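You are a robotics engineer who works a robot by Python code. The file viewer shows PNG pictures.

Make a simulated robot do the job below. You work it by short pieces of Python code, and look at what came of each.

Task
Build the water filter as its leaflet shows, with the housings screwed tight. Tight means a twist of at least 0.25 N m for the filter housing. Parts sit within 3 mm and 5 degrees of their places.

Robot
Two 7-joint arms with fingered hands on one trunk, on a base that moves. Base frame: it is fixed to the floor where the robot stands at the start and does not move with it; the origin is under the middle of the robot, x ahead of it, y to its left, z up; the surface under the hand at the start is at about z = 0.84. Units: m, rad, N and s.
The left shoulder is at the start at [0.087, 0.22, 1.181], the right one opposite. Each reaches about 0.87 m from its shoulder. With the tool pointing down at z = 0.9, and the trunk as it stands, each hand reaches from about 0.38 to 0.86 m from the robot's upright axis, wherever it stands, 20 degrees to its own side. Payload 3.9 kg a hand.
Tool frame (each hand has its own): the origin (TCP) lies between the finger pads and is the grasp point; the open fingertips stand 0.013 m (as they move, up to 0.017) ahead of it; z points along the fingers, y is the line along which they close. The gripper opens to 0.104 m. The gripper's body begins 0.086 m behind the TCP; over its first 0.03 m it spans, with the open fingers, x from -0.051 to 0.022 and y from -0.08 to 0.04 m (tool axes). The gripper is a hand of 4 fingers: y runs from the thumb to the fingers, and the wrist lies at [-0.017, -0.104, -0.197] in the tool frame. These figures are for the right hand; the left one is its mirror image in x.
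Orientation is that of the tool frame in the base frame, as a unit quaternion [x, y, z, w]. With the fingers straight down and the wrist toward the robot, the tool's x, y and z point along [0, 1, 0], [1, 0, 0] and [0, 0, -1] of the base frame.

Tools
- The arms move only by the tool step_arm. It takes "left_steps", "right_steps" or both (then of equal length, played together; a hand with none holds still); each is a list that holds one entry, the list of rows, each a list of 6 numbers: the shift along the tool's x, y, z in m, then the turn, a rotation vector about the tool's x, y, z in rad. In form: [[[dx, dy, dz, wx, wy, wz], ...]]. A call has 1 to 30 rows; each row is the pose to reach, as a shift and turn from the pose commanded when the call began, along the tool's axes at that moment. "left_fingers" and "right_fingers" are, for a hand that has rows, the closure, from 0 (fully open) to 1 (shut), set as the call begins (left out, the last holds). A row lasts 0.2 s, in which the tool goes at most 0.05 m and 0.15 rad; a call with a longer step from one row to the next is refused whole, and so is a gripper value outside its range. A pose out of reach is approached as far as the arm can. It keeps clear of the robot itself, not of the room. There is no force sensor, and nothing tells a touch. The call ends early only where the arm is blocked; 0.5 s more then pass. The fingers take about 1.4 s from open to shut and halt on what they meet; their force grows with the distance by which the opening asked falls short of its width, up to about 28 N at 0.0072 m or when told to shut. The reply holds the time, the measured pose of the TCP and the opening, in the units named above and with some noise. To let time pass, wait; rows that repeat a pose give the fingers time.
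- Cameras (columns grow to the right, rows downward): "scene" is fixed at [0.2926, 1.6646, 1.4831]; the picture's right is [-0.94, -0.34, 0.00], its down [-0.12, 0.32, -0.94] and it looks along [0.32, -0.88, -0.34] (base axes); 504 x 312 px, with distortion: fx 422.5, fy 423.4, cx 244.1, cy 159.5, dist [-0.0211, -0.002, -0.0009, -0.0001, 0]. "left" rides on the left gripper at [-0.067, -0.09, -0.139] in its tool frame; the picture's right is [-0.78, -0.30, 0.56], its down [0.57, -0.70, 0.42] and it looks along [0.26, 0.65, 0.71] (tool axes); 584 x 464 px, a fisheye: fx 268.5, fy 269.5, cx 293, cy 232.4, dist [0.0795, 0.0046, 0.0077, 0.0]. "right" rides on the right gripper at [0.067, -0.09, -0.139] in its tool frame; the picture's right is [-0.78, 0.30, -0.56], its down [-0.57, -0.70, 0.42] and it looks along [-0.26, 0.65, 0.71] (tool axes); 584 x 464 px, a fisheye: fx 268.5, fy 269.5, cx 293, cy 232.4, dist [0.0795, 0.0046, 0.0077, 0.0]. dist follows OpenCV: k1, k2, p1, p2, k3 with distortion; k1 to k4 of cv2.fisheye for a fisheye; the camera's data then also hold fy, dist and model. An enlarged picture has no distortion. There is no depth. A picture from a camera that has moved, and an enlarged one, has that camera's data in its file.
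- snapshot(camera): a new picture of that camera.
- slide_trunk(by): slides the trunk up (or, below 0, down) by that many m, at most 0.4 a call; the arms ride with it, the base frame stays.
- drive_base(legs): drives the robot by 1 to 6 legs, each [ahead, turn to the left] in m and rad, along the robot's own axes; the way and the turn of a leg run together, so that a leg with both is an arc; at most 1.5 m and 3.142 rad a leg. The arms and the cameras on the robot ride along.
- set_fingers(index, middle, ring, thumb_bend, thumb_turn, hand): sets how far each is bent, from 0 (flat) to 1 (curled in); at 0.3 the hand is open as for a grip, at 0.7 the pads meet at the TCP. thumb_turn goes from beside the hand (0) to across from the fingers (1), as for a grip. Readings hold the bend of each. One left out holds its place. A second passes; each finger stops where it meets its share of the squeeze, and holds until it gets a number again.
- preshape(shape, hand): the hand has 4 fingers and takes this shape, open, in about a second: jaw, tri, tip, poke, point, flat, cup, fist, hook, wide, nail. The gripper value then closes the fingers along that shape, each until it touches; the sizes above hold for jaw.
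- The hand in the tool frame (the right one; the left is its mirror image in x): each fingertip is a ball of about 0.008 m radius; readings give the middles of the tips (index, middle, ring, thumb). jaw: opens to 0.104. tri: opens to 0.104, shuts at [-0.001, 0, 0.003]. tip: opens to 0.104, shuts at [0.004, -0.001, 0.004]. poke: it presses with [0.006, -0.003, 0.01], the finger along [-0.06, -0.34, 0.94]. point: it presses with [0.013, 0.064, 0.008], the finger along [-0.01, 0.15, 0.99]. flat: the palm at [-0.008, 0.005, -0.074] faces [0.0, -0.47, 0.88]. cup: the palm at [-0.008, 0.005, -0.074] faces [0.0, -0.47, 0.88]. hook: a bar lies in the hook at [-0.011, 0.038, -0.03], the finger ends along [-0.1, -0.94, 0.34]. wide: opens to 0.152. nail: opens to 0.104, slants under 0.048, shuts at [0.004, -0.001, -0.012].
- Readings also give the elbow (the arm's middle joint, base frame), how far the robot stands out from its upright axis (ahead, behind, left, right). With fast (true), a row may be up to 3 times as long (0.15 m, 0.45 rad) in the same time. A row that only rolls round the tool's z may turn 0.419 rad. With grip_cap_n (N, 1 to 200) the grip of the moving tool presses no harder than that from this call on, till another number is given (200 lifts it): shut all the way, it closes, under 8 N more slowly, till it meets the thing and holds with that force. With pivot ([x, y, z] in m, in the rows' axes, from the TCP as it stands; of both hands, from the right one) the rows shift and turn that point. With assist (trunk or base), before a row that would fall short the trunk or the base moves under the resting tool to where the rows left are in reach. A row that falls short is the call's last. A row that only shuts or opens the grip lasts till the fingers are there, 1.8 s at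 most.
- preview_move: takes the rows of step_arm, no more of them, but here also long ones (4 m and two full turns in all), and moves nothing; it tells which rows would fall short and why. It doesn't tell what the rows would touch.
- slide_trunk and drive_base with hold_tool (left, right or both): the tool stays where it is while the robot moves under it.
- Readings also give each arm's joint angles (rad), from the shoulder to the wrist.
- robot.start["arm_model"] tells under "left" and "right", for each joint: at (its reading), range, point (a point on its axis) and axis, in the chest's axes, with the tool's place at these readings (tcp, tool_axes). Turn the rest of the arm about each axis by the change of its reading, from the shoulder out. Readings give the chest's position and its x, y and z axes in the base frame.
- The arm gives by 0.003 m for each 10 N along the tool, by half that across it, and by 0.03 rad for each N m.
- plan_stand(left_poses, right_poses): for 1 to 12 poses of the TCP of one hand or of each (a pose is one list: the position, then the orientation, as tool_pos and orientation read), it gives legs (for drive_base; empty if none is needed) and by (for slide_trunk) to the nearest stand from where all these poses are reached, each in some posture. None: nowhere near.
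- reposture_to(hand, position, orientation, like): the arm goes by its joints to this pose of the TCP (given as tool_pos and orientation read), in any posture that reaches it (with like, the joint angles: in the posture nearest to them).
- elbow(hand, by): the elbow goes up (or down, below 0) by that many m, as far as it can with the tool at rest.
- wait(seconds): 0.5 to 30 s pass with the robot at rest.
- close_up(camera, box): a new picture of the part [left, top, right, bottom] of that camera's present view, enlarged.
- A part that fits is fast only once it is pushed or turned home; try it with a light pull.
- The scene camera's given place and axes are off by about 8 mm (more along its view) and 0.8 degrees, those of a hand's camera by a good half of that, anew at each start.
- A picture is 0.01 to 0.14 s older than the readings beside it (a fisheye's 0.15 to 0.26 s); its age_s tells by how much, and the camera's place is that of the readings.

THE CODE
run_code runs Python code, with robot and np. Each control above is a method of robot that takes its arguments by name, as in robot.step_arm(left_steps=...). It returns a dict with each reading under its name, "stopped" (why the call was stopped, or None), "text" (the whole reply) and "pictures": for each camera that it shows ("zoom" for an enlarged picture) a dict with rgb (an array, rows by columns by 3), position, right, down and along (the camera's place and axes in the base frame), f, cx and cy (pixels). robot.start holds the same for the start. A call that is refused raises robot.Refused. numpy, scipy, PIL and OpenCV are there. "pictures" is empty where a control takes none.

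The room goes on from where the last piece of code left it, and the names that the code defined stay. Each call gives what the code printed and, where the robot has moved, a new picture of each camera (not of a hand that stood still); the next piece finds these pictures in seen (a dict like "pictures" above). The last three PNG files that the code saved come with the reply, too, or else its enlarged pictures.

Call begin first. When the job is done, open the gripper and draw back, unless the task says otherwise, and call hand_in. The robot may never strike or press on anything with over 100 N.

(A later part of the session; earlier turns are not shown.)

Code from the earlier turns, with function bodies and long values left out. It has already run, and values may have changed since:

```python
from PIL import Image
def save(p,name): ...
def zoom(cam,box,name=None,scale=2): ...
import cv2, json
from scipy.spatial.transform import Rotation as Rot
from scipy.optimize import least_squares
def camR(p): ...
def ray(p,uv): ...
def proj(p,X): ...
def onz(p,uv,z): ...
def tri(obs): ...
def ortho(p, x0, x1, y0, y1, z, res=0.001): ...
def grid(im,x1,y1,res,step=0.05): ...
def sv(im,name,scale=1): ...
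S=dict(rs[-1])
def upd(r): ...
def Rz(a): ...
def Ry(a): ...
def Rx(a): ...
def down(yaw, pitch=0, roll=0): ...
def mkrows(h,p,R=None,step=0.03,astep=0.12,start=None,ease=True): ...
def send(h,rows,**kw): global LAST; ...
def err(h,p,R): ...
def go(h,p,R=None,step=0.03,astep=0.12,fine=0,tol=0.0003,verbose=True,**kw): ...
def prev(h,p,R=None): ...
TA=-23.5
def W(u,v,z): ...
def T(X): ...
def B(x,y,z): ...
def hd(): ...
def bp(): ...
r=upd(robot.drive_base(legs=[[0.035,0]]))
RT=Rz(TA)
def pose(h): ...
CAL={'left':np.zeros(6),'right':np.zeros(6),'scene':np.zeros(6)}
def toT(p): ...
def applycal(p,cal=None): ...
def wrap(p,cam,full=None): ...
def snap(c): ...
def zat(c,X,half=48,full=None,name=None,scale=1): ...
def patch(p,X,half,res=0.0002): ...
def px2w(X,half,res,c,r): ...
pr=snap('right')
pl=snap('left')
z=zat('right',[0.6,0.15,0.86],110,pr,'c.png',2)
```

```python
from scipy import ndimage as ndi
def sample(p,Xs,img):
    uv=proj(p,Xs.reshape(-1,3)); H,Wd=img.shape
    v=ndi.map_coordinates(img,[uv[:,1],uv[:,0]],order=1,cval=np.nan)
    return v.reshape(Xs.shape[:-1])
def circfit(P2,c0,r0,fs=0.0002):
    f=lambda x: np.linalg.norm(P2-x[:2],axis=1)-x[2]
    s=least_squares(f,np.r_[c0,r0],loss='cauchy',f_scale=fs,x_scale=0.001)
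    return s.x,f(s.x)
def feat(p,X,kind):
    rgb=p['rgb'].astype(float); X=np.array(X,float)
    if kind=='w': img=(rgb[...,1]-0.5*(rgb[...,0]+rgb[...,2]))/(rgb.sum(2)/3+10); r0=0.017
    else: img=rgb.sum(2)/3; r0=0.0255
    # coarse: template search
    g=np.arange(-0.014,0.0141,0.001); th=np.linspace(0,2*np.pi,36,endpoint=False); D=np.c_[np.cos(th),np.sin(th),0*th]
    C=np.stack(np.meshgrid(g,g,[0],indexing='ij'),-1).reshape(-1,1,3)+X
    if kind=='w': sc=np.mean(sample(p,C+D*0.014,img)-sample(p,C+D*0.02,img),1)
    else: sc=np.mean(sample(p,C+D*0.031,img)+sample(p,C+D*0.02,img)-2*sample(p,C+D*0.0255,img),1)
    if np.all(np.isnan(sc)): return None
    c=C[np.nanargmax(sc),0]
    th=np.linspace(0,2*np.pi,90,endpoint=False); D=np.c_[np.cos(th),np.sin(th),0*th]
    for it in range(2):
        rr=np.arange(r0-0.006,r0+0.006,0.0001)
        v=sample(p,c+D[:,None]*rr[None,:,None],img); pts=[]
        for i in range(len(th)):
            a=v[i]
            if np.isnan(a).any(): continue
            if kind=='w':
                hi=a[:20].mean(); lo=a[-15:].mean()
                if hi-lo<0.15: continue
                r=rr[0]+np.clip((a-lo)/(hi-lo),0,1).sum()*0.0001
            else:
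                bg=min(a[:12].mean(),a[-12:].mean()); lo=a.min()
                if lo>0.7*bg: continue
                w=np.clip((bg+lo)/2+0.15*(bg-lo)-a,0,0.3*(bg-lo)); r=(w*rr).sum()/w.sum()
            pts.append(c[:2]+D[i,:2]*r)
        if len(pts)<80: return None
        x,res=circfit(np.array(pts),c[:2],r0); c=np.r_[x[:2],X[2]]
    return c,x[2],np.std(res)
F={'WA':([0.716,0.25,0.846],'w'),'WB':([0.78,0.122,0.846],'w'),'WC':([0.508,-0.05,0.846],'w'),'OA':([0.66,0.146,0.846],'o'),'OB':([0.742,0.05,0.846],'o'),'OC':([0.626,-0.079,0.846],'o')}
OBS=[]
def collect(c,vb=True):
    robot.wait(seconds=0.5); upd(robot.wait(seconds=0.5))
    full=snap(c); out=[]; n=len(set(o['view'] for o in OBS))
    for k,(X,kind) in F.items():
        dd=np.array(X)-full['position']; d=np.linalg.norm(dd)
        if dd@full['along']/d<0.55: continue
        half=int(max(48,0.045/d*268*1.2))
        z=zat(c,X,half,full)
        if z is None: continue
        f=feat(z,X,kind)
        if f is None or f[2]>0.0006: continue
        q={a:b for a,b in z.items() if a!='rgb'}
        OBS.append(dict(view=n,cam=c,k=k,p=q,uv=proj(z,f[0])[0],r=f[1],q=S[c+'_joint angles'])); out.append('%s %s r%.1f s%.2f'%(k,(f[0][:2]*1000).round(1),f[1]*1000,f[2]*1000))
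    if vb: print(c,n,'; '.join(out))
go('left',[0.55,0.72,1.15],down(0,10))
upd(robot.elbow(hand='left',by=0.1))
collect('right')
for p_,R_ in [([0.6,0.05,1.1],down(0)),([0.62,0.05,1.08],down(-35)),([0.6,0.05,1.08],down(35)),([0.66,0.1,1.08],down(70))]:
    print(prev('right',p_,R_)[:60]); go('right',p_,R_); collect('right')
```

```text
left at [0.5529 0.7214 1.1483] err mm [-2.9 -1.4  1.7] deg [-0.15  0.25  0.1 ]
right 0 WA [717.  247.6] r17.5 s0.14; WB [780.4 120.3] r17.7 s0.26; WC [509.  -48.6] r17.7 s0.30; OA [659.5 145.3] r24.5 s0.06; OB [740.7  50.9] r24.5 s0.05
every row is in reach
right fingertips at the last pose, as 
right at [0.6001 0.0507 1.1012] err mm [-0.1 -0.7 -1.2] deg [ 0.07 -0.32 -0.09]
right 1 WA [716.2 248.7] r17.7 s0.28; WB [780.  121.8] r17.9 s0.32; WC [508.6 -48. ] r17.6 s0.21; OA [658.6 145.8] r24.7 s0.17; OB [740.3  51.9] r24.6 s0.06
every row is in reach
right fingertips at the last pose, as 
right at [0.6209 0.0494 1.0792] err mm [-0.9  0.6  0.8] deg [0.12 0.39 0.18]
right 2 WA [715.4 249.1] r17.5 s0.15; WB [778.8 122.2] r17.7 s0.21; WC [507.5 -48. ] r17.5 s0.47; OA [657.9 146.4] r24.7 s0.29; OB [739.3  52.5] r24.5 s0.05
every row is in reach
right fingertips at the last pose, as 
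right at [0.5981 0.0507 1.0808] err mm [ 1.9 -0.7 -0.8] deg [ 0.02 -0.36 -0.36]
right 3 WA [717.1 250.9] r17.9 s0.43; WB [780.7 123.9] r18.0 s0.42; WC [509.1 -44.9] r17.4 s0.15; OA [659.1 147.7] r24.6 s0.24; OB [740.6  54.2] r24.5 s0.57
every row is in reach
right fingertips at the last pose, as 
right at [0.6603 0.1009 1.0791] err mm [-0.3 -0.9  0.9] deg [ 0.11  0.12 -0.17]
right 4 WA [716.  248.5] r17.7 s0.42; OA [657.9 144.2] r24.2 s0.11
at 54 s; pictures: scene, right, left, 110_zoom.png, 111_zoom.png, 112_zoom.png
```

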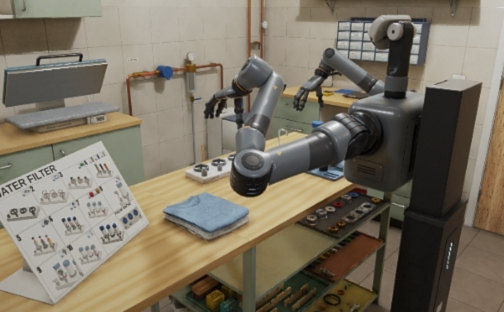

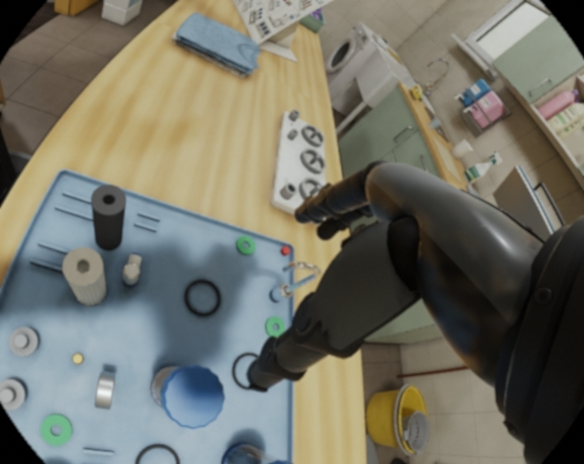

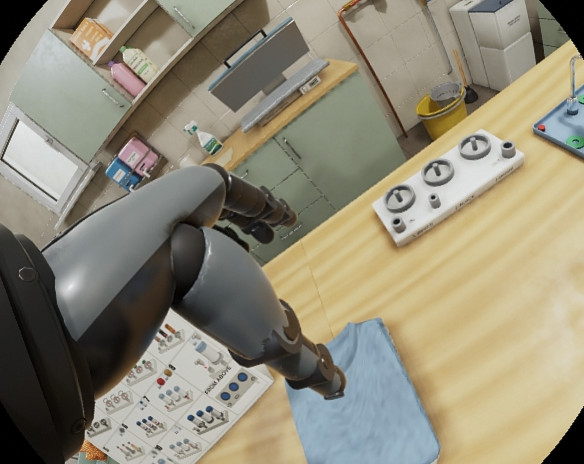

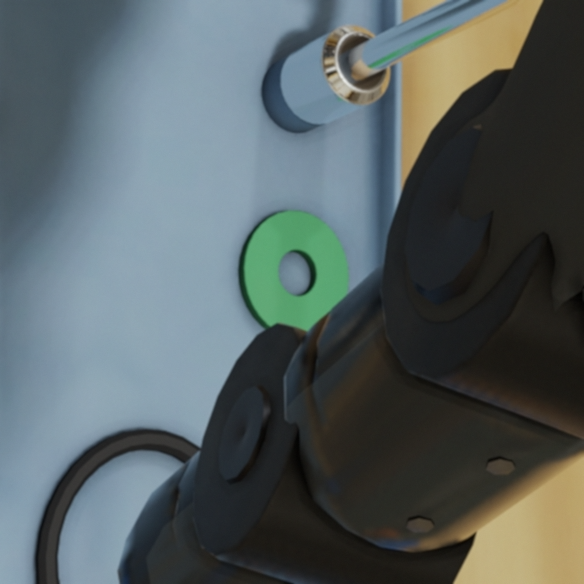

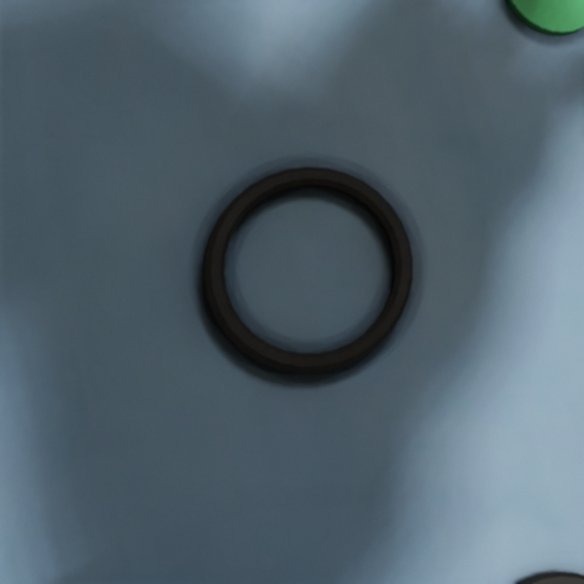

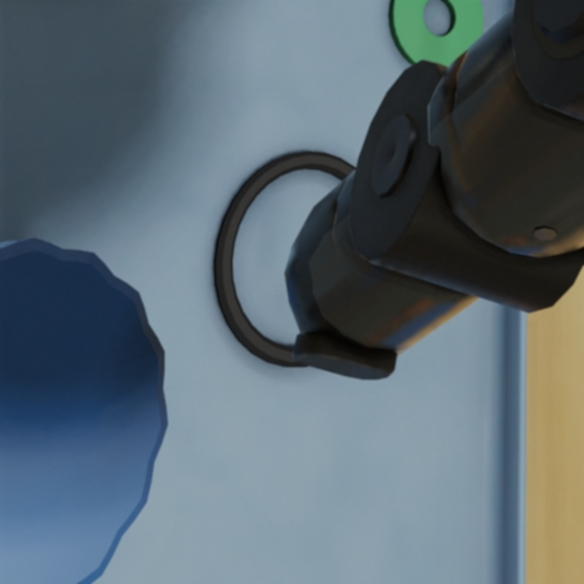

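```python
def mute(): Image.new('RGB',(8,8)).save('m.png')
def ok(h,p,R): return prev(h,p,R).startswith('every row')
def run_views(h,L):
    for p_,R_ in L:
        t=prev(h,p_,R_)
        if not t.startswith('every row'): print('skip',p_,t[:150]); continue
        go(h,p_,R_,verbose=False); collect(h)
run_views('right',[([0.68,0.15,1.08],down(100)),([0.66,0.08,1.1],down(50,25)),([0.66,0.02,1.1],down(0,25)),([0.6,0.05,1.1],down(0,0,25)),([0.62,0.12,1.1],down(0,0,-25)),
 ([0.6,0.15,1.08],down(10,-15)),([0.7,0.2,1.06],down(-20,10)),([0.7,0.3,1.05],down(-30,10,-15)),([0.7,0.34,0.95],down(-30,10,-15)),([0.7,0.32,0.93],down(0,0,0)),([0.68,0.3,1.05],down(0,0,0))])
mute()
```

```text
right 5 WA [715.9 251.4] r18.1 s0.48; OA [658.5 147.7] r24.5 s0.09; OB [739.7  53.5] r24.5 s0.08
right 6 WA [717.9 248.6] r17.9 s0.57; WB [781.4 121.5] r18.0 s0.47; OA [659.5 144.1] r24.3 s0.25
right 7 WA [715.1 249. ] r17.8 s0.36; WB [778.1 122.2] r17.9 s0.38; OA [657.3 146.7] r24.4 s0.08; OB [738.3  52.9] r24.4 s0.17
right 8 WA [715.8 247.7] r17.7 s0.34; WB [779.4 121. ] r17.8 s0.32; WC [508.2 -48.2] r17.4 s0.14; OA [658.3 145. ] r24.5 s0.28; OB [739.7  51.2] r24.5 s0.13
right 9 WA [715.8 249.8] r17.6 s0.16; WB [779.5 122.6] r18.0 s0.35; WC [508.  -47.2] r18.1 s0.42; OA [658.4 147.5] r24.5 s0.06; OB [739.8  52.9] r24.5 s0.06
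right 10 WA [715.8 249.5] r17.6 s0.15; WC [508.2 -48.1] r17.9 s0.33; OA [658.5 146.7] r24.5 s0.06
right 11 WA [716.1 247.9] r17.5 s0.11; OA [658.3 145.2] r24.6 s0.28
skip [0.7, 0.3, 1.05] right hand would fall short: row 1, 2 (row 1: joint 1, 2 at its end (1 is at the shoulder); short by 0.011 m and 0.035 rad; another posture of the arm
skip [0.7, 0.34, 0.95] right hand would fall short: row 1, 2 (row 1: joint 1, 2 at its end (1 is at the shoulder); short by 0.04 m and 0.07 rad; another posture of the arm r
skip [0.7, 0.32, 0.93] right hand would fall short: row 2 (row 2: joint 1, 2 at its end (1 is at the shoulder); short by 0.083 m and 0.192 rad; another posture of the arm re
right 12 WA [715.9 247.5] r17.7 s0.22
at 75 s; pictures: scene, right, m.png
```

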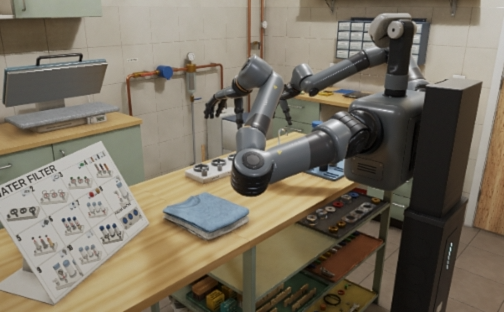

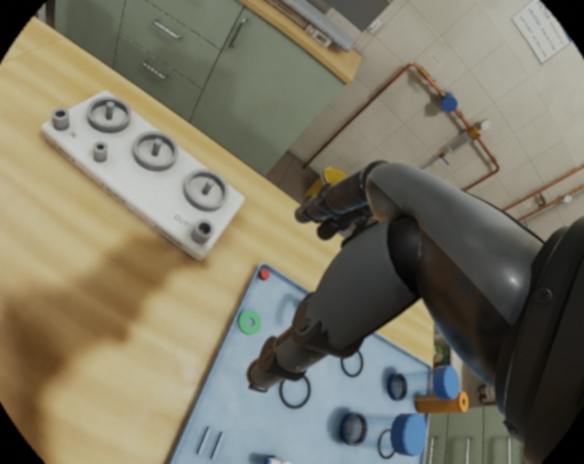

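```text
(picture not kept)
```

```python
AM=robot.start['arm_model']
def fk(h,q,full=False):
    m=AM[h]; R=np.eye(3); t=np.zeros(3); pts=[]
    for i in range(7):
        ax=np.array(m['axis'][i]); ax=ax/np.linalg.norm(ax); pt=np.array(m['point'][i]); pts.append(R@pt+t)
        Ri=Rot.from_rotvec(ax*(q[i]-m['at'][i])).as_matrix()
        t=t+R@(pt-Ri@pt); R=R@Ri
    p=R@np.array(m['tcp'])+t; Rt=R@np.array(m['tool_axes']).T
    return (p,Rt,pts) if full else (p,Rt)
def chest(): return T(np.array(S['chest position'])),RT.T@np.array(S['chest axes']).T
def ik(h,p,R,q0,ch=None,w=0.002,margin=0.03):
    cp,cR=chest() if ch is None else ch
    pc=cR.T@(np.array(p)-cp); Rc=cR.T@R; rg=np.array(AM[h]['range']); q0=np.clip(q0,rg[:,0]+margin+1e-3,rg[:,1]-margin-1e-3)
    def f(q):
        a,b=fk(h,q); return np.r_[a-pc,0.3*Rot.from_matrix(b@Rc.T).as_rotvec(),w*(q-q0)]
    s=least_squares(f,q0,bounds=(rg[:,0]+margin,rg[:,1]-margin),max_nfev=60)
    e=np.linalg.norm(f(s.x)[:6]); el=cR@fk(h,s.x,True)[2][3]+cp
    return s.x,e,el
def st():
    for h in('left','right'): print(h,pose(h)[0],'q',S[h+'_joint angles'],'elbow',T(S[h+'_elbow']),'gap',S[h+'_finger_gap'])
    print('base',bp(),'chest z',S['chest position'][2])
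st()
for h in('left','right'):
    a,b=fk(h,S[h+'_joint angles']); cp,cR=chest(); print(cR@a+cp-pose(h)[0])
upd(robot.elbow(hand='right',by=-0.2)); st(); mute()
```

```text
left [0.5538 0.7213 1.1485] q [0.415, 1.3, 0.075, 2.485, 1.094, -1.595, 0.934] elbow [0.2253 0.9615 1.1278] gap 0.1036
right [0.6791 0.3003 1.0512] q [-0.946, 2.566, 0.97, 1.937, 1.415, -0.796, 1.274] elbow [0.3031 0.0804 1.3436] gap 0.1034
base [0.0667 0.4641 1.0974] chest z 1.1755
[-0.0008  0.0013  0.0003]
[ 0.0005  0.0004 -0.0009]
left [0.5537 0.7215 1.1484] q [0.419, 1.302, 0.075, 2.484, 1.098, -1.597, 0.934] elbow [0.2253 0.9615 1.1278] gap 0.1036
right [0.6791 0.3006 1.0514] q [-1.133, 2.513, 1.185, 1.927, 1.339, -0.901, 1.246] elbow [0.3085 0.0644 1.3179] gap 0.1034
base [0.0667 0.4641 1.0974] chest z 1.1743
at 76 s; pictures: scene, m.png
```

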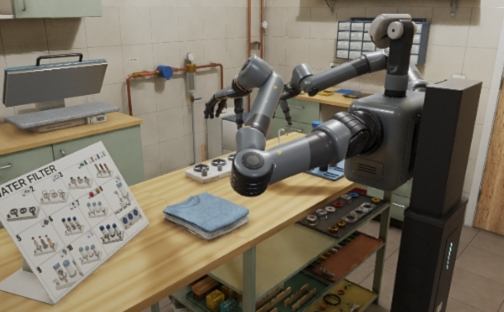

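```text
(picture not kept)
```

```python
QN=np.array([1.1,0.95,-0.6,1.8,0.9,-1.5,1.0])
def repost(h,p,R,like=None):
    q,e,el=ik(h,p,R,QN if like is None else like)
    print('ik',q.round(2),round(e,4),el)
    r=robot.reposture_to(hand=h,position=list(map(float,RT@np.array(p))),orientation=list(map(float,Rot.from_matrix(RT@R).as_quat())),like=list(map(float,q)))
    upd(r); return r
go('right',[0.66,0.22,1.15],down(10))
repost('right',[0.68,0.22,1.15],down(10)); st()
run_views('right',[([0.7,0.3,1.05],down(-30,10,-15)),([0.7,0.34,0.97],down(-30,10,-15)),([0.68,0.33,0.95],down(-20,0,0)),([0.68,0.3,1.05],down(0,0,0)),([0.6,0.1,1.1],down(10,0,0))]); st(); mute()
```

```text
right at [0.6612 0.2218 1.1514] err mm [-1.2 -1.8 -1.4] deg [ 0.    0.   -0.26]
ik [ 0.94  1.17 -0.39  1.93  1.2  -1.57  0.62] 0.0 [0.3361 0.0156 1.157 ]
left [0.5538 0.7211 1.1484] q [0.398, 1.297, 0.073, 2.491, 1.08, -1.587, 0.934] elbow [0.2231 0.9632 1.13  ] gap 0.1036
right [0.6796 0.2208 1.1503] q [0.965, 1.251, -0.476, 1.943, 1.25, -1.489, 0.649] elbow [0.3254 0.0089 1.1822] gap 0.1034
base [0.0667 0.4641 1.0974] chest z 1.1801
right 13 WA [714.3 248.4] r17.5 s0.47
right 14 
right 14 
right 14 WA [717.4 245.5] r17.8 s0.22
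right 15 WA [717.7 248.9] r17.8 s0.26; WB [781.5 121.3] r18.0 s0.35; WC [508.9 -48.1] r17.7 s0.26; OA [659.8 146.1] r24.4 s0.20; OB [741.5  51.6] r24.6 s0.06
left [0.5515 0.7231 1.1493] q [0.401, 1.297, 0.073, 2.491, 1.082, -1.588, 0.934] elbow [0.2243 0.9602 1.1273] gap 0.1036
right [0.5965 0.0994 1.0989] q [0.393, 2.142, -0.33, 2.143, 1.845, -0.757, 0.405] elbow [ 0.1547 -0.0062  1.3342] gap 0.1034
base [0.0667 0.4641 1.0974] chest z 1.1795
at 94 s; pictures: scene, right, m.png
```

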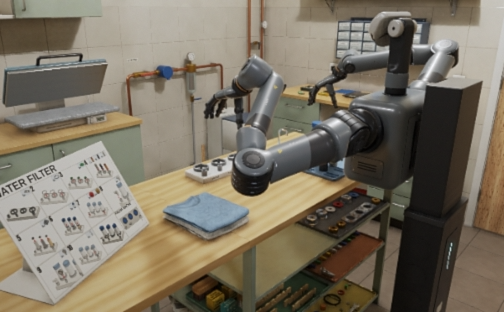

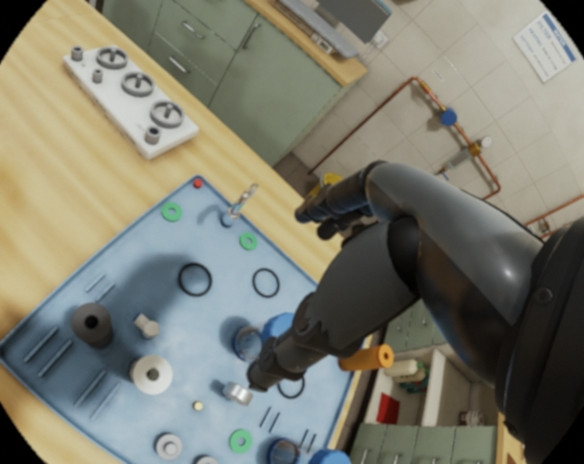

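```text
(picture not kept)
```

```python
upd(robot.elbow(hand='right',by=-0.15))
go('right',[0.55,-0.08,1.17],down(-10))
run_views('left',[([0.62,0.5,1.1],down(-40,0)),([0.66,0.38,1.08],down(-40,0)),([0.66,0.3,1.08],down(-60,0)),([0.68,0.3,1.08],down(-95,0)),([0.64,0.3,1.1],down(-60,20)),([0.64,0.28,1.1],down(-50,0,-20)),
([0.62,0.3,1.1],down(-50,0,20)),([0.64,0.32,1.08],down(-15,0,0)),([0.66,0.36,1.08],down(15,0,0)),([0.7,0.36,1.0],down(-50,0,0)),([0.7,0.36,0.96],down(-80,10,0)),([0.68,0.36,0.96],down(-30,0,0)),([0.62,0.5,1.1],down(-40,0))]); st(); mute()
```

```text
right at [ 0.5517 -0.0823  1.1699] err mm [-1.7  2.3  0.1] deg [-0.27  0.21 -0.47]
left 16 WB [767.9 126.4] r18.1 s0.50; OA [648.2 153.3] r24.7 s0.39; OB [727.1  60.1] r24.6 s0.36; OC [613.2 -63.8] r24.4 s0.47
left 17 WA [709.7 250.9] r17.6 s0.21; WB [770.6 125.1] r17.8 s0.40; WC [501.  -38.3] r17.6 s0.41; OA [651.3 151. ] r24.1 s0.11; OB [729.9  58.4] r24.7 s0.43
left 18 WA [713.1 253.3] r17.6 s0.18; WB [774.2 126.3] r17.9 s0.43; WC [502.7 -37.8] r17.8 s0.39; OA [654.3 152.3] r24.3 s0.06; OB [733.7  58.3] r24.2 s0.40
left 19 WA [715.2 253.8] r17.6 s0.20; WB [776.8 126.3] r18.0 s0.40; WC [505.1 -36.2] r18.0 s0.48; OA [656.6 153.3] r24.3 s0.09; OB [736.2  58.7] r24.3 s0.19
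left 20 WA [711.4 254.9] r17.8 s0.27; WB [772.8 128.9] r18.0 s0.48; WC [503.4 -34.4] r17.8 s0.44; OA [653.1 154.8] r24.2 s0.13; OB [732.   62.4] r24.8 s0.46
left 21 WC [502.1 -40.5] r17.8 s0.33; OA [654.  149.8] r24.4 s0.05; OB [733.7  55.2] r24.3 s0.11
left 22 WA [709.6 250.6] r17.7 s0.28; WB [770.8 124.2] r18.0 s0.45; WC [501.1 -40.7] r17.6 s0.32; OA [651.3 149.7] r24.2 s0.06; OB [730.2  56.5] r24.1 s0.49
left 23 WA [707.9 247.6] r17.6 s0.15; WB [769.  120.7] r17.8 s0.33; OA [649.4 146.3] r24.3 s0.05; OB [728.8  52.3] r24.2 s0.14
left 24 WA [710.1 243.6] r17.4 s0.09; OA [651.8 142.2] r24.3 s0.06
left 25 WA [710.3 250.3] r17.8 s0.27; WB [771.7 123.5] r18.3 s0.50; WC [500.1 -41.7] r18.3 s0.55; OA [651.6 150. ] r24.4 s0.31; OB [730.4  57.2] r24.2 s0.60
left 26 OA [654.5 155.6] r24.8 s0.44; OB [733.3  62.7] r24.1 s0.45
left 27 WA [709.6 248.7] r17.9 s0.28; WB [770.7 122.1] r18.3 s0.57; OA [650.5 148.9] r24.9 s0.41; OB [729.4  55.4] r24.8 s0.43
left 28 WB [768.6 126.8] r18.1 s0.49; OA [649.2 153.2] r24.7 s0.39; OB [727.9  60.4] r24.4 s0.42; OC [614.4 -63.7] r24.3 s0.44
left [0.6198 0.4989 1.1004] q [1.084, 0.841, -0.674, 2.054, 1.176, -1.461, 0.55] elbow [0.3858 0.8454 1.1345] gap 0.1036
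right [ 0.5526 -0.0805  1.1708] q [2.344, 2.211, -2.018, 1.89, 1.559, -1.279, 0.302] elbow [ 0.1197 -0.0357  1.2403] gap 0.1034
base [0.0667 0.4641 1.0974] chest z 1.1801
at 135 s; pictures: scene, right, left, m.png
```

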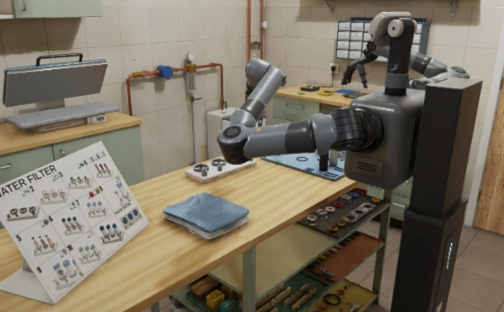

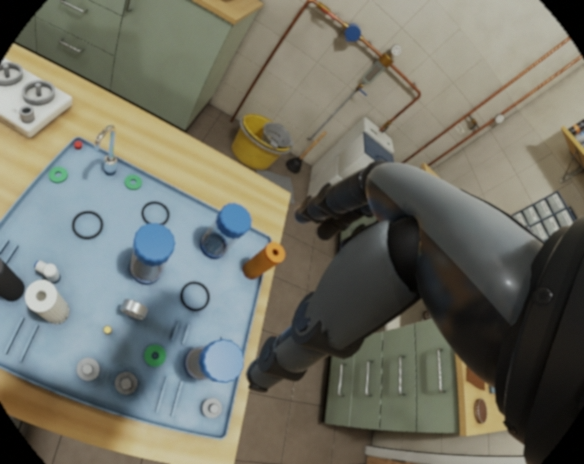

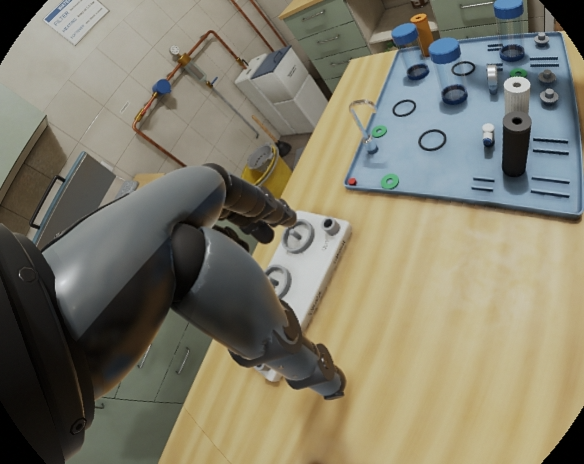

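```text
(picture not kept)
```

```python
keys=list(F)
def ba(obs,extra=False):
    def res(x):
        out=[]
        for o in obs:
            c=x[:6] if o['cam']=='left' else x[6:12]
            p=applycal(o['p'],c); X=x[12+3*keys.index(o['k']):][:3]
            d=ray(p,o['uv'])[0]; e=X-p['position']; t=(X[2]-p['position'][2])/d[2]
            out.append((p['position']+d*t-X)[:2]*abs(d[2])**0.5)
        return np.r_[np.ravel(out),x[:3]*0.1,x[6:9]*0.1]
    x0=np.r_[np.zeros(12),np.ravel([F[k][0] for k in keys])]
    s=least_squares(res,x0,loss='soft_l1',f_scale=0.0005,x_scale=0.001)
    return s.x,res(s.x)[:-6].reshape(-1,2),s
x,rs_,s=ba(OBS)
print('L',x[:3]*1000,np.degrees(x[3:6]));print('R',x[6:9]*1000,np.degrees(x[9:12]))
for i,k in enumerate(keys): print(k,x[12+3*i:15+3*i])
print(rs_.std(0)*1000)
cov=np.linalg.inv(s.jac.T@s.jac)*0.0005**2; print(np.sqrt(np.diag(cov))*1000)
for v in sorted(set(o['view'] for o in OBS)):
    idx=[i for i,o in enumerate(OBS) if o['view']==v]; print(v,OBS[idx[0]]['cam'],len(idx),(rs_[idx].mean(0)*1000).round(1),(rs_[idx].std(0)*1000).round(1),OBS[idx[0]]['q'])
```

```text
L [-1.8983  2.619   6.6239] [ 0.5133 -0.0989 -0.7668]
R [0.4677 2.2849 3.1701] [ 0.0289 -0.323   0.3045]
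WA [0.7153 0.2485 0.8457]
WB [0.7777 0.1222 0.8459]
WC [ 0.5084 -0.0446  0.847 ]
OA [0.6586 0.1464 0.8435]
OB [0.7386 0.053  0.8447]
OC [0.5667 0.2276 1.0473]
[0.5831 0.7225]
[  0.7281   0.6531   0.5457   1.2895   1.5539   0.8517   0.7785   0.9305   0.4125   1.8083   1.7157   1.442    0.2965   0.2501   0.5096   0.4107   0.3003
   0.5201   0.3043   0.7214   0.8569   0.2524   0.2713   0.5369   0.3484   0.3366   0.566   44.8559 234.6112 156.9231]
0 right 5 [0.1 0. ] [0.1 0.3] [0.693, 1.573, -0.126, 2.157, 1.466, -1.52, 0.784]
1 right 5 [ 0.  -0.5] [0.1 0.2] [0.075, 1.471, 0.304, 2.049, 1.349, -1.386, 0.49]
2 right 5 [-0.1  0.1] [0.2 0.1] [0.356, 1.578, -0.145, 2.089, 1.073, -1.51, 1.232]
3 right 5 [-0.  1.] [0.2 0.2] [0.168, 1.405, 0.265, 1.859, 1.696, -1.398, -0.248]
4 right 2 [-0.8 -2.1] [0.2 0.3] [0.798, 1.175, -0.182, 1.443, 1.784, -1.702, -0.813]
5 right 3 [-0.2  0.7] [0.2 0.3] [1.148, 1.03, -0.496, 1.115, 1.901, -1.918, -1.26]
6 right 3 [ 1.2 -0.5] [0.  0.4] [0.304, 1.494, 0.024, 1.609, 2.251, -1.065, -0.803]
7 right 4 [-0.1  0.4] [0.1 0.2] [-0.656, 1.688, 0.607, 2.03, 1.026, -0.524, 0.778]
8 right 5 [-0.6  0.1] [0.1 0.2] [-0.538, 1.731, 0.709, 1.838, 2.014, -0.972, 0.339]
9 right 5 [-0.  0.] [0.1 0.2] [-0.654, 2.176, 0.738, 2.145, 1.229, -1.148, 0.885]
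10 right 3 [-1.4  0.2] [0.1 0. ] [-0.717, 2.196, 0.833, 1.925, 1.911, -1.056, 0.457]
11 right 2 [ 0.4 -0.4] [0.2 0.2] [-0.805, 2.506, 0.693, 1.972, 1.126, -0.841, 1.695]
12 right 1 [-0.8  0.2] [0. 0.] [-0.946, 2.566, 0.97, 1.937, 1.415, -0.796, 1.274]
13 right 1 [-1.4  0.7] [0. 0.] [1.168, 0.808, -1.033, 1.815, 0.565, -1.967, 1.426]
14 right 1 [ 0.6 -1.6] [0. 0.] [0.956, 1.098, -0.757, 2.046, 0.922, -1.47, 1.056]
15 right 5 [ 0.7 -0.3] [0.3 0.2] [0.393, 2.142, -0.33, 2.143, 1.845, -0.757, 0.405]
16 left 4 [-0.5  0. ] [0.3 0.2] [1.091, 0.822, -0.67, 2.04, 1.176, -1.475, 0.543]
17 left 5 [0.4 0.5] [0.2 0.4] [1.279, 0.506, -0.862, 1.71, 1.031, -1.401, 0.597]
18 left 5 [1.  0.4] [0.2 0.2] [1.382, 0.311, -0.881, 1.435, 1.189, -1.285, 0.218]
19 left 5 [-0.4  0. ] [0.2 0.1] [1.553, 0.122, -0.742, 0.86, 1.571, -1.426, -0.698]
20 left 5 [0.2 0.4] [0.2 0.2] [1.152, 0.436, -0.824, 1.782, 0.96, -1.035, 0.335]
21 left 3 [ 0.3 -0.9] [0.2 0.3] [1.349, 0.265, -0.752, 1.384, 1.306, -1.302, 0.452]
22 left 5 [ 0.1 -1.6] [0.2 0.1] [1.485, 0.332, -1.061, 1.686, 0.867, -1.464, 0.569]
23 left 4 [-0.9 -0.8] [0.2 0.2] [1.379, 0.295, -0.984, 1.62, 0.784, -1.607, 1.131]
24 left 2 [ 0.7 -1. ] [0.1 0.2] [1.408, 0.253, -1.007, 1.52, 0.714, -1.852, 1.527]
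25 left 5 [-0.1 -0.8] [0.3 0.6] [1.253, 0.428, -0.988, 1.468, 1.086, -1.15, 0.323]
26 left 2 [0.2 0.9] [0.2 0.4] [1.152, 0.398, -0.86, 1.306, 1.497, -1.051, -0.52]
27 left 4 [-0.3  0.6] [0.2 0.3] [1.138, 0.394, -1.047, 1.587, 0.745, -1.251, 0.791]
28 left 4 [0.1 0.1] [0.1 0.1] [1.084, 0.841, -0.674, 2.054, 1.176, -1.461, 0.55]
at 135 s; pictures: none, as the robot has not moved
```

```python
OBS=[o for o in OBS if o['k']!='OC']; keys=[k for k in keys if k!='OC']
x,rs_,s=ba(OBS); CAL['left']=x[:6].copy(); CAL['right']=x[6:12].copy()
FX={k:x[12+3*i:15+3*i].copy() for i,k in enumerate(keys)}
def chk(c,ks=('OA','WA')):
    full=snap(c); out=[]
    for k in ks:
        z=zat(c,FX[k],48,full); f=feat(z,FX[k],F[k][1]) if z is not None else None
        out.append(None if f is None else ((f[0]-FX[k])[:2]*1000).round(2))
    return out,full['pos0']
go('left',[0.66,0.33,1.06],down(-50))
for i in range(3):
    upd(robot.wait(seconds=0.5)); print(chk('left'),pose('left')[0])
for d in [[2,0,0],[2,0,0],[-2,0,0],[-2,0,0],[0,2,0],[0,2,0],[0,-2,0],[0,-2,0],[0,0,10],[0,0,-10],[0.5,0,0],[0.5,0,0],[0.5,0,0],[-0.5,0,0],[-0.5,0,0]]:
    send('left',[list(np.r_[pose('left')[1].T@np.array(d)/1000,0,0,0])]); upd(robot.wait(seconds=0.5)); print(d,chk('left'),pose('left')[0])
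mute()
```

```text
left at [0.6605 0.3284 1.0605] err mm [-0.5  1.6 -0.5] deg [-0.22  0.13 -0.3 ]
([array([-1.36,  1.64]), array([-1.7 ,  1.03])], array([0.551 , 0.3533, 1.1978])) [0.6609 0.3287 1.061 ]
([array([-1.4 ,  1.07]), array([-1.7 ,  0.61])], array([0.551 , 0.3538, 1.1978])) [0.662  0.3292 1.0614]
([array([-1.24,  0.97]), array([-1.57,  0.66])], array([0.5511, 0.3539, 1.1979])) [0.662  0.3293 1.0615]
[2, 0, 0] ([array([ 0.85, -0.55]), array([ 0.57, -0.2 ])], array([0.5531, 0.3541, 1.1986])) [0.6621 0.3293 1.0601]
[2, 0, 0] ([array([-0.11, -0.12]), array([-0.1 ,  0.18])], array([0.555 , 0.3542, 1.1992])) [0.6635 0.3305 1.0605]
[-2, 0, 0] ([array([-0.17,  0.72]), array([-0.37,  0.92])], array([0.553 , 0.3544, 1.1981])) [0.6624 0.3307 1.0587]
[-2, 0, 0] ([array([-0.21, -0.7 ]), array([ 0.06, -0.4 ])], array([0.551 , 0.3535, 1.1986])) [0.6611 0.3291 1.0582]
[0, 2, 0] ([array([-0.27,  1.01]), array([-0.73,  1.41])], array([0.5499, 0.3568, 1.1982])) [0.6595 0.331  1.0599]
[0, 2, 0] ([array([0.46, 0.1 ]), array([0.16, 0.38])], array([0.5509, 0.3584, 1.1979])) [0.6599 0.3334 1.0585]
[0, -2, 0] ([array([ 0.81, -0.56]), array([ 0.55, -0.18])], array([0.5509, 0.3561, 1.1982])) [0.66   0.3317 1.0588]
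[0, -2, 0] ([array([-0.54, -1.18]), array([-0.86, -0.89])], array([0.5503, 0.3533, 1.1975])) [0.6611 0.3303 1.0598]
[0, 0, 10] ([array([-1.12, -0.82]), array([-1.19, -0.31])], array([0.5496, 0.354 , 1.2092])) [0.6592 0.3296 1.0691]
[0, 0, -10] ([array([0.59, 0.37]), array([0.3 , 0.42])], array([0.5518, 0.3556, 1.1972])) [0.6604 0.3311 1.0602]
[0.5, 0, 0] ([array([0.57, 0.62]), array([0.26, 0.58])], array([0.5519, 0.3553, 1.197 ])) [0.6601 0.3297 1.0607]
[0.5, 0, 0] ([array([ 1.03, -0.61]), array([ 0.82, -0.16])], array([0.5522, 0.3546, 1.1983])) [0.6603 0.3294 1.0605]
[0.5, 0, 0] ([array([-0.17,  0.3 ]), array([-0.54,  0.39])], array([0.5525, 0.3546, 1.1975])) [0.6622 0.332  1.0599]
[-0.5, 0, 0] ([array([ 0.85, -1.03]), array([ 0.83, -1.03])], array([0.5523, 0.3527, 1.1975])) [0.661 0.328 1.059]
[-0.5, 0, 0] ([array([-0.93,  0.61]), array([-1.  ,  0.72])], array([0.5502, 0.3547, 1.1985])) [0.6593 0.331  1.0599]
at 153 s; pictures: scene, left, m.png
```

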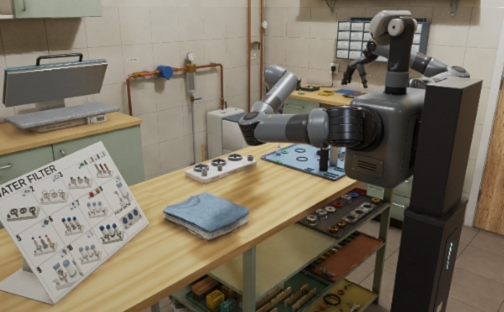

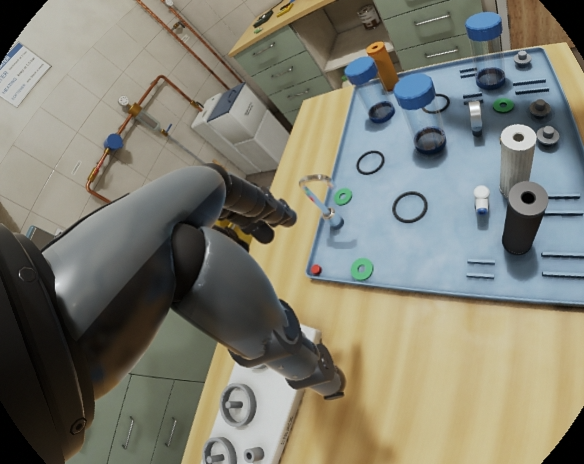

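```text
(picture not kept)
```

```python
ref=snap('left')
def asref(z,ref):
    q=dict(z)
    for k in('position','right','down','along'): q[k]=ref[k]
    return q
def raw(c,ks=('OA','WA','OB')):
    full=snap(c); out=[]
    for k in ks:
        z=zat(c,FX[k],48,full); f=feat(asref(z,ref),FX[k],F[k][1]); out.append(-(f[0]-FX[k])[:2]*1000)
    return np.array(out),full
r0,_=raw('left'); cum=np.zeros(3); Rc=pose('left')[1]
for d in [[0,0,0],[0,0,0],[2,0,0],[2,0,0],[-2,0,0],[-2,0,0],[0,2,0],[0,2,0],[0,-2,0],[0,-2,0],[0.5,0,0],[0.5,0,0],[0.5,0,0],[-0.5,0,0],[-0.5,0,0],[-0.5,0,0],[0,0,20],[0,0,-20],[0,0,-20],[0,0,20]]:
    cum+=d
    send('left',[list(np.r_[Rc.T@np.array(d)/1000,0,0,0])]); upd(robot.wait(seconds=0.5))
    if cum[2]!=0: continue
    r1,full=raw('left'); print(cum,'vis',(r1-r0).round(2).ravel(),'cam',((full['position']-ref['position'])*1000).round(1),np.degrees(Rot.from_matrix(camR(full)@camR(ref).T).as_rotvec()).round(2),'tool',((pose('left')[0]-ref['tool'][0])*1000).round(1))
mute()
```

```text
[0. 0. 0.] vis [ 0.04  0.26 -0.03  0.2  -0.02  0.4 ] cam [ 0.2 -0.2 -0.3] [0.01 0.   0.01] tool [ 0.2 -0.2 -0.3]
[0. 0. 0.] vis [-0.06  0.1  -0.09  0.05 -0.11  0.21] cam [ 0.1 -0.3 -0.3] [0.01 0.   0.  ] tool [ 0.2 -0.2 -0.3]
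[2. 0. 0.] vis [ 1.58 -0.09  1.6  -0.22  1.32  0.31] cam [ 2.9 -1.1  0.4] [-0.02  0.    0.07] tool [ 3.6 -1.3  0.3]
[4. 0. 0.] vis [ 3.39  0.32  3.34  0.1   3.97 -0.1 ] cam [ 4.2 -0.2 -1. ] [-0.01  0.06 -0.02] tool [ 5.4 -0.7  0.8]
[2. 0. 0.] vis [1.37 1.07 1.3  0.83 1.09 1.53] cam [ 3.1  0.4 -0.3] [-0.07  0.03  0.1 ] tool [ 2.3 -0.8 -0.1]
[0. 0. 0.] vis [-0.72  0.83 -0.75  0.45 -0.92  1.15] cam [ 0.7  0.1 -0.6] [-0.12  0.04  0.09] tool [ 0.4  0.7 -1.1]
[0. 2. 0.] vis [-0.49  2.05 -0.62  1.72 -0.96  2.73] cam [ 1.3  1.2 -1.1] [-0.08  0.01  0.09] tool [ 1.4  0.6 -1.1]
[0. 4. 0.] vis [-0.36  4.97 -0.33  4.78 -0.6   5.44] cam [ 0.3  4.  -0.2] [-0.11  0.12  0.04] tool [0.7 5.  0.4]
[0. 2. 0.] vis [-0.48  2.53 -0.64  2.39 -0.88  3.07] cam [0.6 2.2 0.7] [-0.06  0.02  0.12] tool [ 0.7  2.4 -1.2]
[0. 0. 0.] vis [-0.4   1.21 -0.42  0.81 -0.61  1.53] cam [0.9 0.2 0.1] [-0.09  0.05 -0.04] tool [ 0.9 -0.7  0. ]
[0.5 0.  0. ] vis [-0.26  0.98 -0.39  0.62 -0.59  1.47] cam [ 1.1 -0.1 -0.1] [-0.09  0.05 -0.04] tool [ 1.  -1.  -0.2]
[1. 0. 0.] vis [ 0.89 -0.54  0.81 -0.56  0.7  -0.23] cam [ 2.2 -1.8 -0.4] [-0.06 -0.02  0.04] tool [ 2.3 -2.3 -1.2]
[1.5 0.  0. ] vis [ 1.69  0.    1.6  -0.12  1.34  0.5 ] cam [ 3.1 -1.4  0.1] [0.01 0.04 0.11] tool [ 2.3 -1.   0.3]
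[1. 0. 0.] vis [ 0.31  0.14  0.3  -0.19  0.13  0.41] cam [ 2.1 -0.5 -0.5] [-0.02  0.1  -0.09] tool [ 1.6 -0.4  0.2]
[0.5 0.  0. ] vis [ 0.33  0.06  0.35 -0.26  0.09  0.46] cam [ 2.1 -0.5 -0.5] [-0.03  0.09 -0.09] tool [ 1.6 -0.4  0.2]
[0. 0. 0.] vis [ 0.3   0.06  0.31 -0.25  0.05  0.48] cam [ 2.1 -0.5 -0.5] [-0.02  0.1  -0.09] tool [ 1.6 -0.4  0.2]
[0. 0. 0.] vis [-1.19  0.5  -1.18  0.39 -1.32  0.76] cam [-1.4  0.  -0.9] [-0.03 -0.03 -0.06] tool [ 0.2 -1.9 -0.4]
[0. 0. 0.] vis [-0.7   1.18 -0.84  0.55 -1.12  1.74] cam [ 1.7 -0.1 -1.2] [-0.05 -0.01 -0.1 ] tool [-0.2 -0.4 -1.9]
at 173 s; pictures: scene, m.png
```

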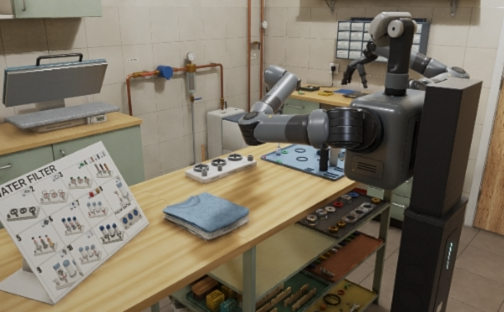

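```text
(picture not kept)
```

```python
go('left',[0.7,0.52,1.06],down(-10))
MV=[]
def mview(c,pts,half=60):
    upd(robot.wait(seconds=0.5)); full=snap(c)
    return dict(full=full,z={k:zat(c,X,half,full) for k,X in pts.items()})
MP={'S1':[0.835,0.59,0.88],'S2':[0.833,0.49,0.88],'S3':[0.83,0.39,0.88],'IN':[0.775,0.625,0.885],'G':[0.775,0.54,0.885],'OUT':[0.77,0.365,0.885]}
go('left',[0.78,0.6,1.0],down(-5,10))
MV.append(mview('left',MP))
full=MV[-1]['full']
zat('left',[0.82,0.49,0.87],140,full,'a.png',2)
sv(MV[-1]['z']['S2']['rgb'],'b.png',1.5)
sv(MV[-1]['z']['OUT']['rgb'],'c.png',1.5)
```

```text
left at [0.7026 0.518  1.0626] err mm [-2.6  2.  -2.6] deg [ 0.09 -0.07  0.04]
left at [0.7785 0.6013 0.9984] err mm [ 1.5 -1.3  1.6] deg [-0.14  0.11  0.17]
at 177 s; pictures: scene, left, a.png, b.png, c.png
```

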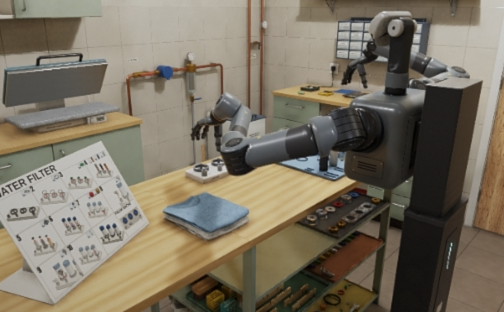

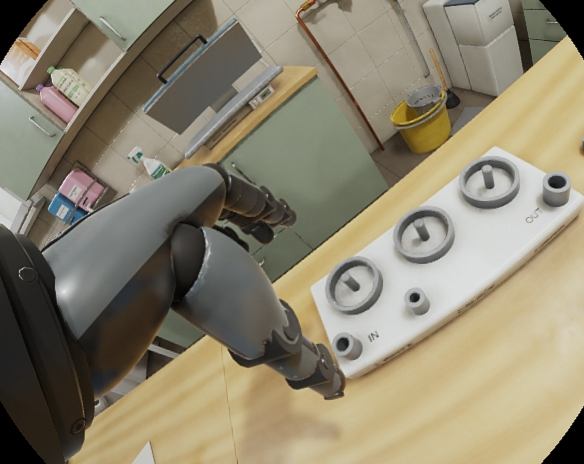

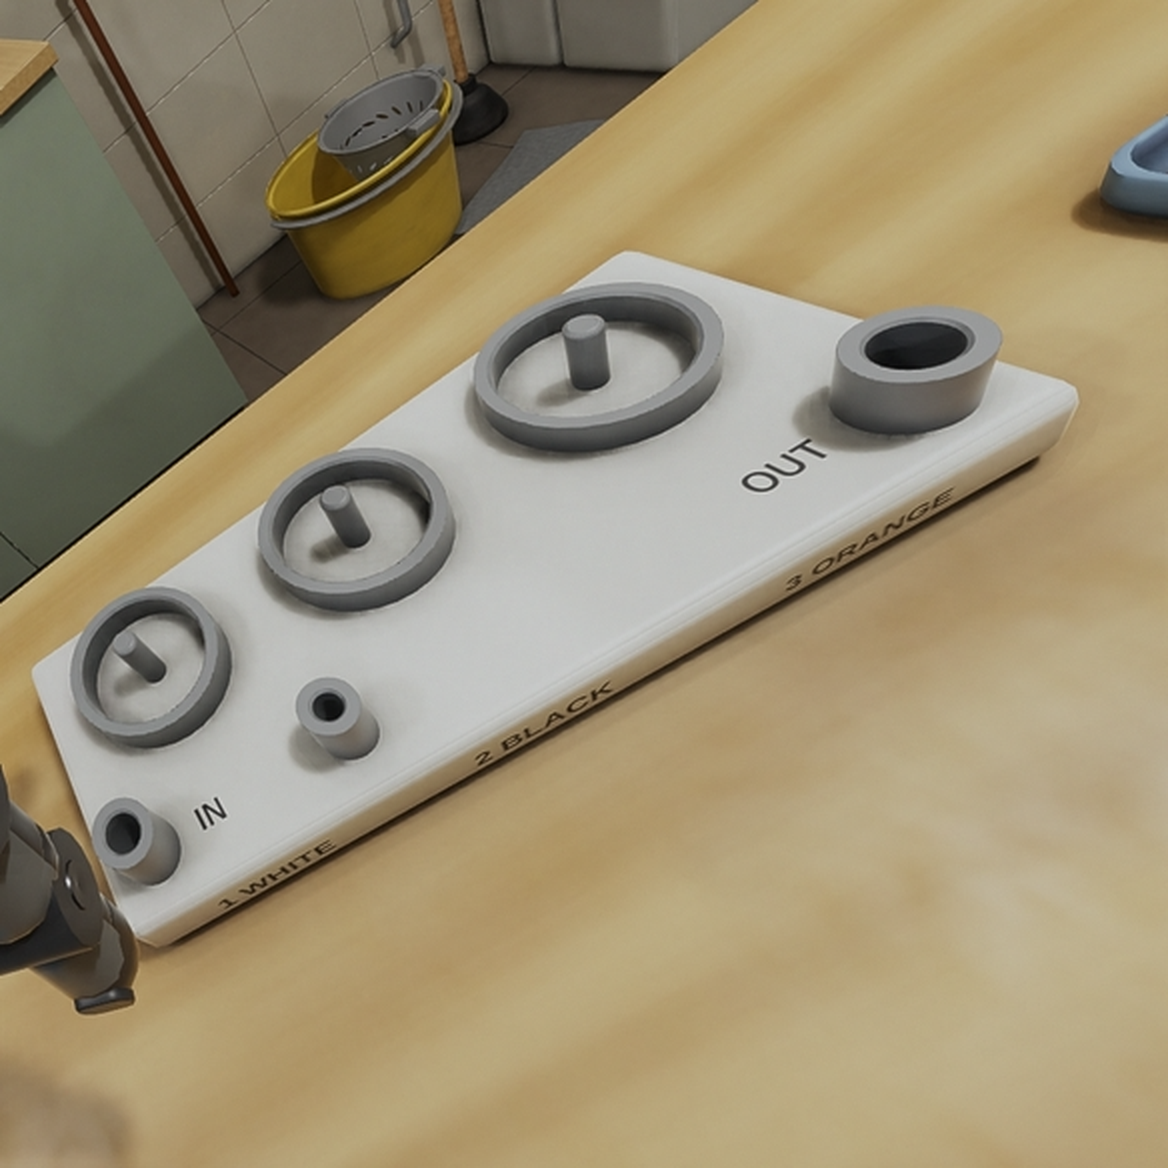

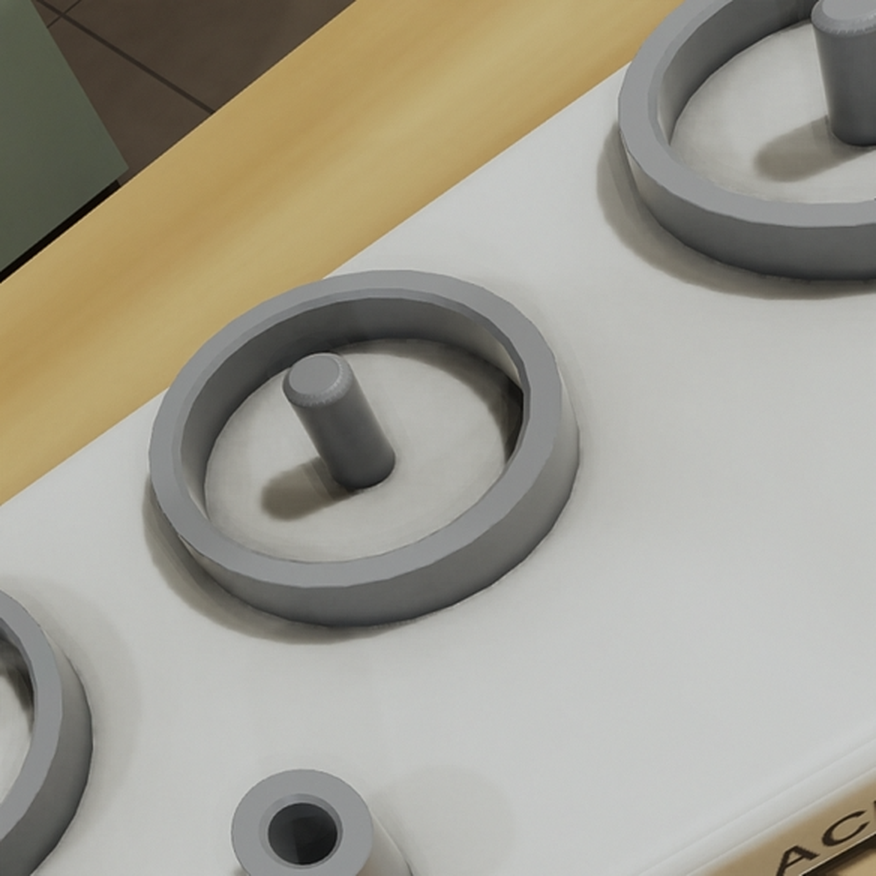

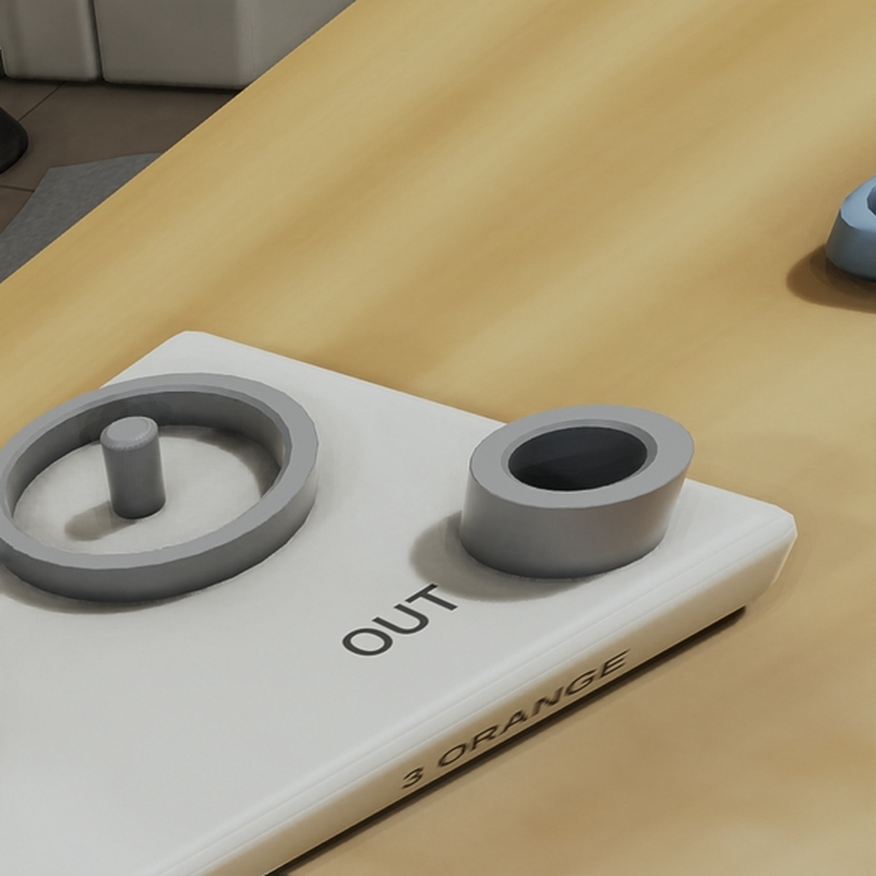

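```python
def vview(p,X,half,n=500,up=None):
    # virtual pinhole looking at X, half = half width in m at X
    X=np.array(X,float); a=X-p['position']; d=np.linalg.norm(a); a/=d
    r=np.cross(a,[0,0,1.] if up is None else up); r/=np.linalg.norm(r); dn=np.cross(a,r)
    q=dict(position=p['position'],right=r,down=dn,along=a,f=n/2/half*d,cx=(n-1)/2,cy=(n-1)/2)
    g=np.stack(np.meshgrid(np.arange(n),np.arange(n)),-1).reshape(-1,2)
    uv=proj(p,p['position']+ray(q,g)).astype(np.float32)
    q['rgb']=cv2.remap(p['rgb'],uv[:,0].reshape(n,n),uv[:,1].reshape(n,n),cv2.INTER_CUBIC); q['cam']=p.get('cam')
    return q
def circ(c,r,n=72,R=None):
    th=np.linspace(0,2*np.pi,n,endpoint=False); D=np.c_[np.cos(th),np.sin(th),0*th]
    if R is not None: D=D@R.T
    return np.array(c)+r*D
def draw(q,sets,col=(255,0,0),im=None):
    im=q['rgb'].copy() if im is None else im
    for Xs in sets:
        for u_ in proj(q,Xs):
            if np.all(np.abs(u_)<5000): cv2.circle(im,(int(round(u_[0]*16)),int(round(u_[1]*16))),12,col,-1,cv2.LINE_AA,4)
    return im
def tile(ims,nc=3):
    ims=list(ims); h,w=ims[0].shape[:2]
    while len(ims)%nc: ims.append(np.zeros((h,w,3),np.uint8))
    return np.vstack([np.hstack(ims[i:i+nc]) for i in range(0,len(ims),nc)])
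for p_,R_ in [([0.8,0.62,1.03],down(-60,0)),([0.82,0.6,1.05],down(-20,-10)),([0.76,0.66,0.97],down(-30,25)),([0.8,0.56,1.06],down(15,0))]:
    if ok('left',p_,R_): go('left',p_,R_,verbose=False); MV.append(mview('left',MP))
    else: print('skip',p_)
go('left',[0.62,0.72,1.1],down(-20,10))
go('right',[0.66,0.15,1.15],down(10))
repost('right',[0.7,0.25,1.12],down(20))
for p_,R_ in [([0.8,0.35,1.04],down(30,0)),([0.8,0.42,1.02],down(10,10)),([0.8,0.4,1.04],down(60,0))]:
    if ok('right',p_,R_): go('right',p_,R_,verbose=False); MV.append(mview('right',MP))
    else: print('skip',p_)
st()
sv(tile([patch(m['z']['S2'],[0.835,0.49,0.882],0.045,0.0003) for m in MV],4),'a.png')
```

```text
left at [0.6194 0.7164 1.0995] err mm [0.6 3.6 0.5] deg [-0.24  0.2   0.14]
right at [0.6595 0.1499 1.15  ] err mm [0.5 0.1 0. ] deg [ 0.09 -0.31  0.31]
ik [ 0.94  1.09 -0.46  1.86  1.2  -1.47  0.46] 0.0 [0.3486 0.0295 1.1475]
left [0.618  0.7171 1.0997] q [0.433, 1.346, -0.136, 2.255, 1.208, -1.18, 0.524] elbow [0.2255 0.9604 1.1396] gap 0.1036
right [0.799  0.4016 1.0408] q [1.278, 0.565, -0.702, 1.063, 1.408, -1.302, -0.424] elbow [0.4422 0.181  1.1531] gap 0.1034
base [0.0667 0.4641 1.0974] chest z 1.1822
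at 201 s; pictures: scene, right, left, a.png
```

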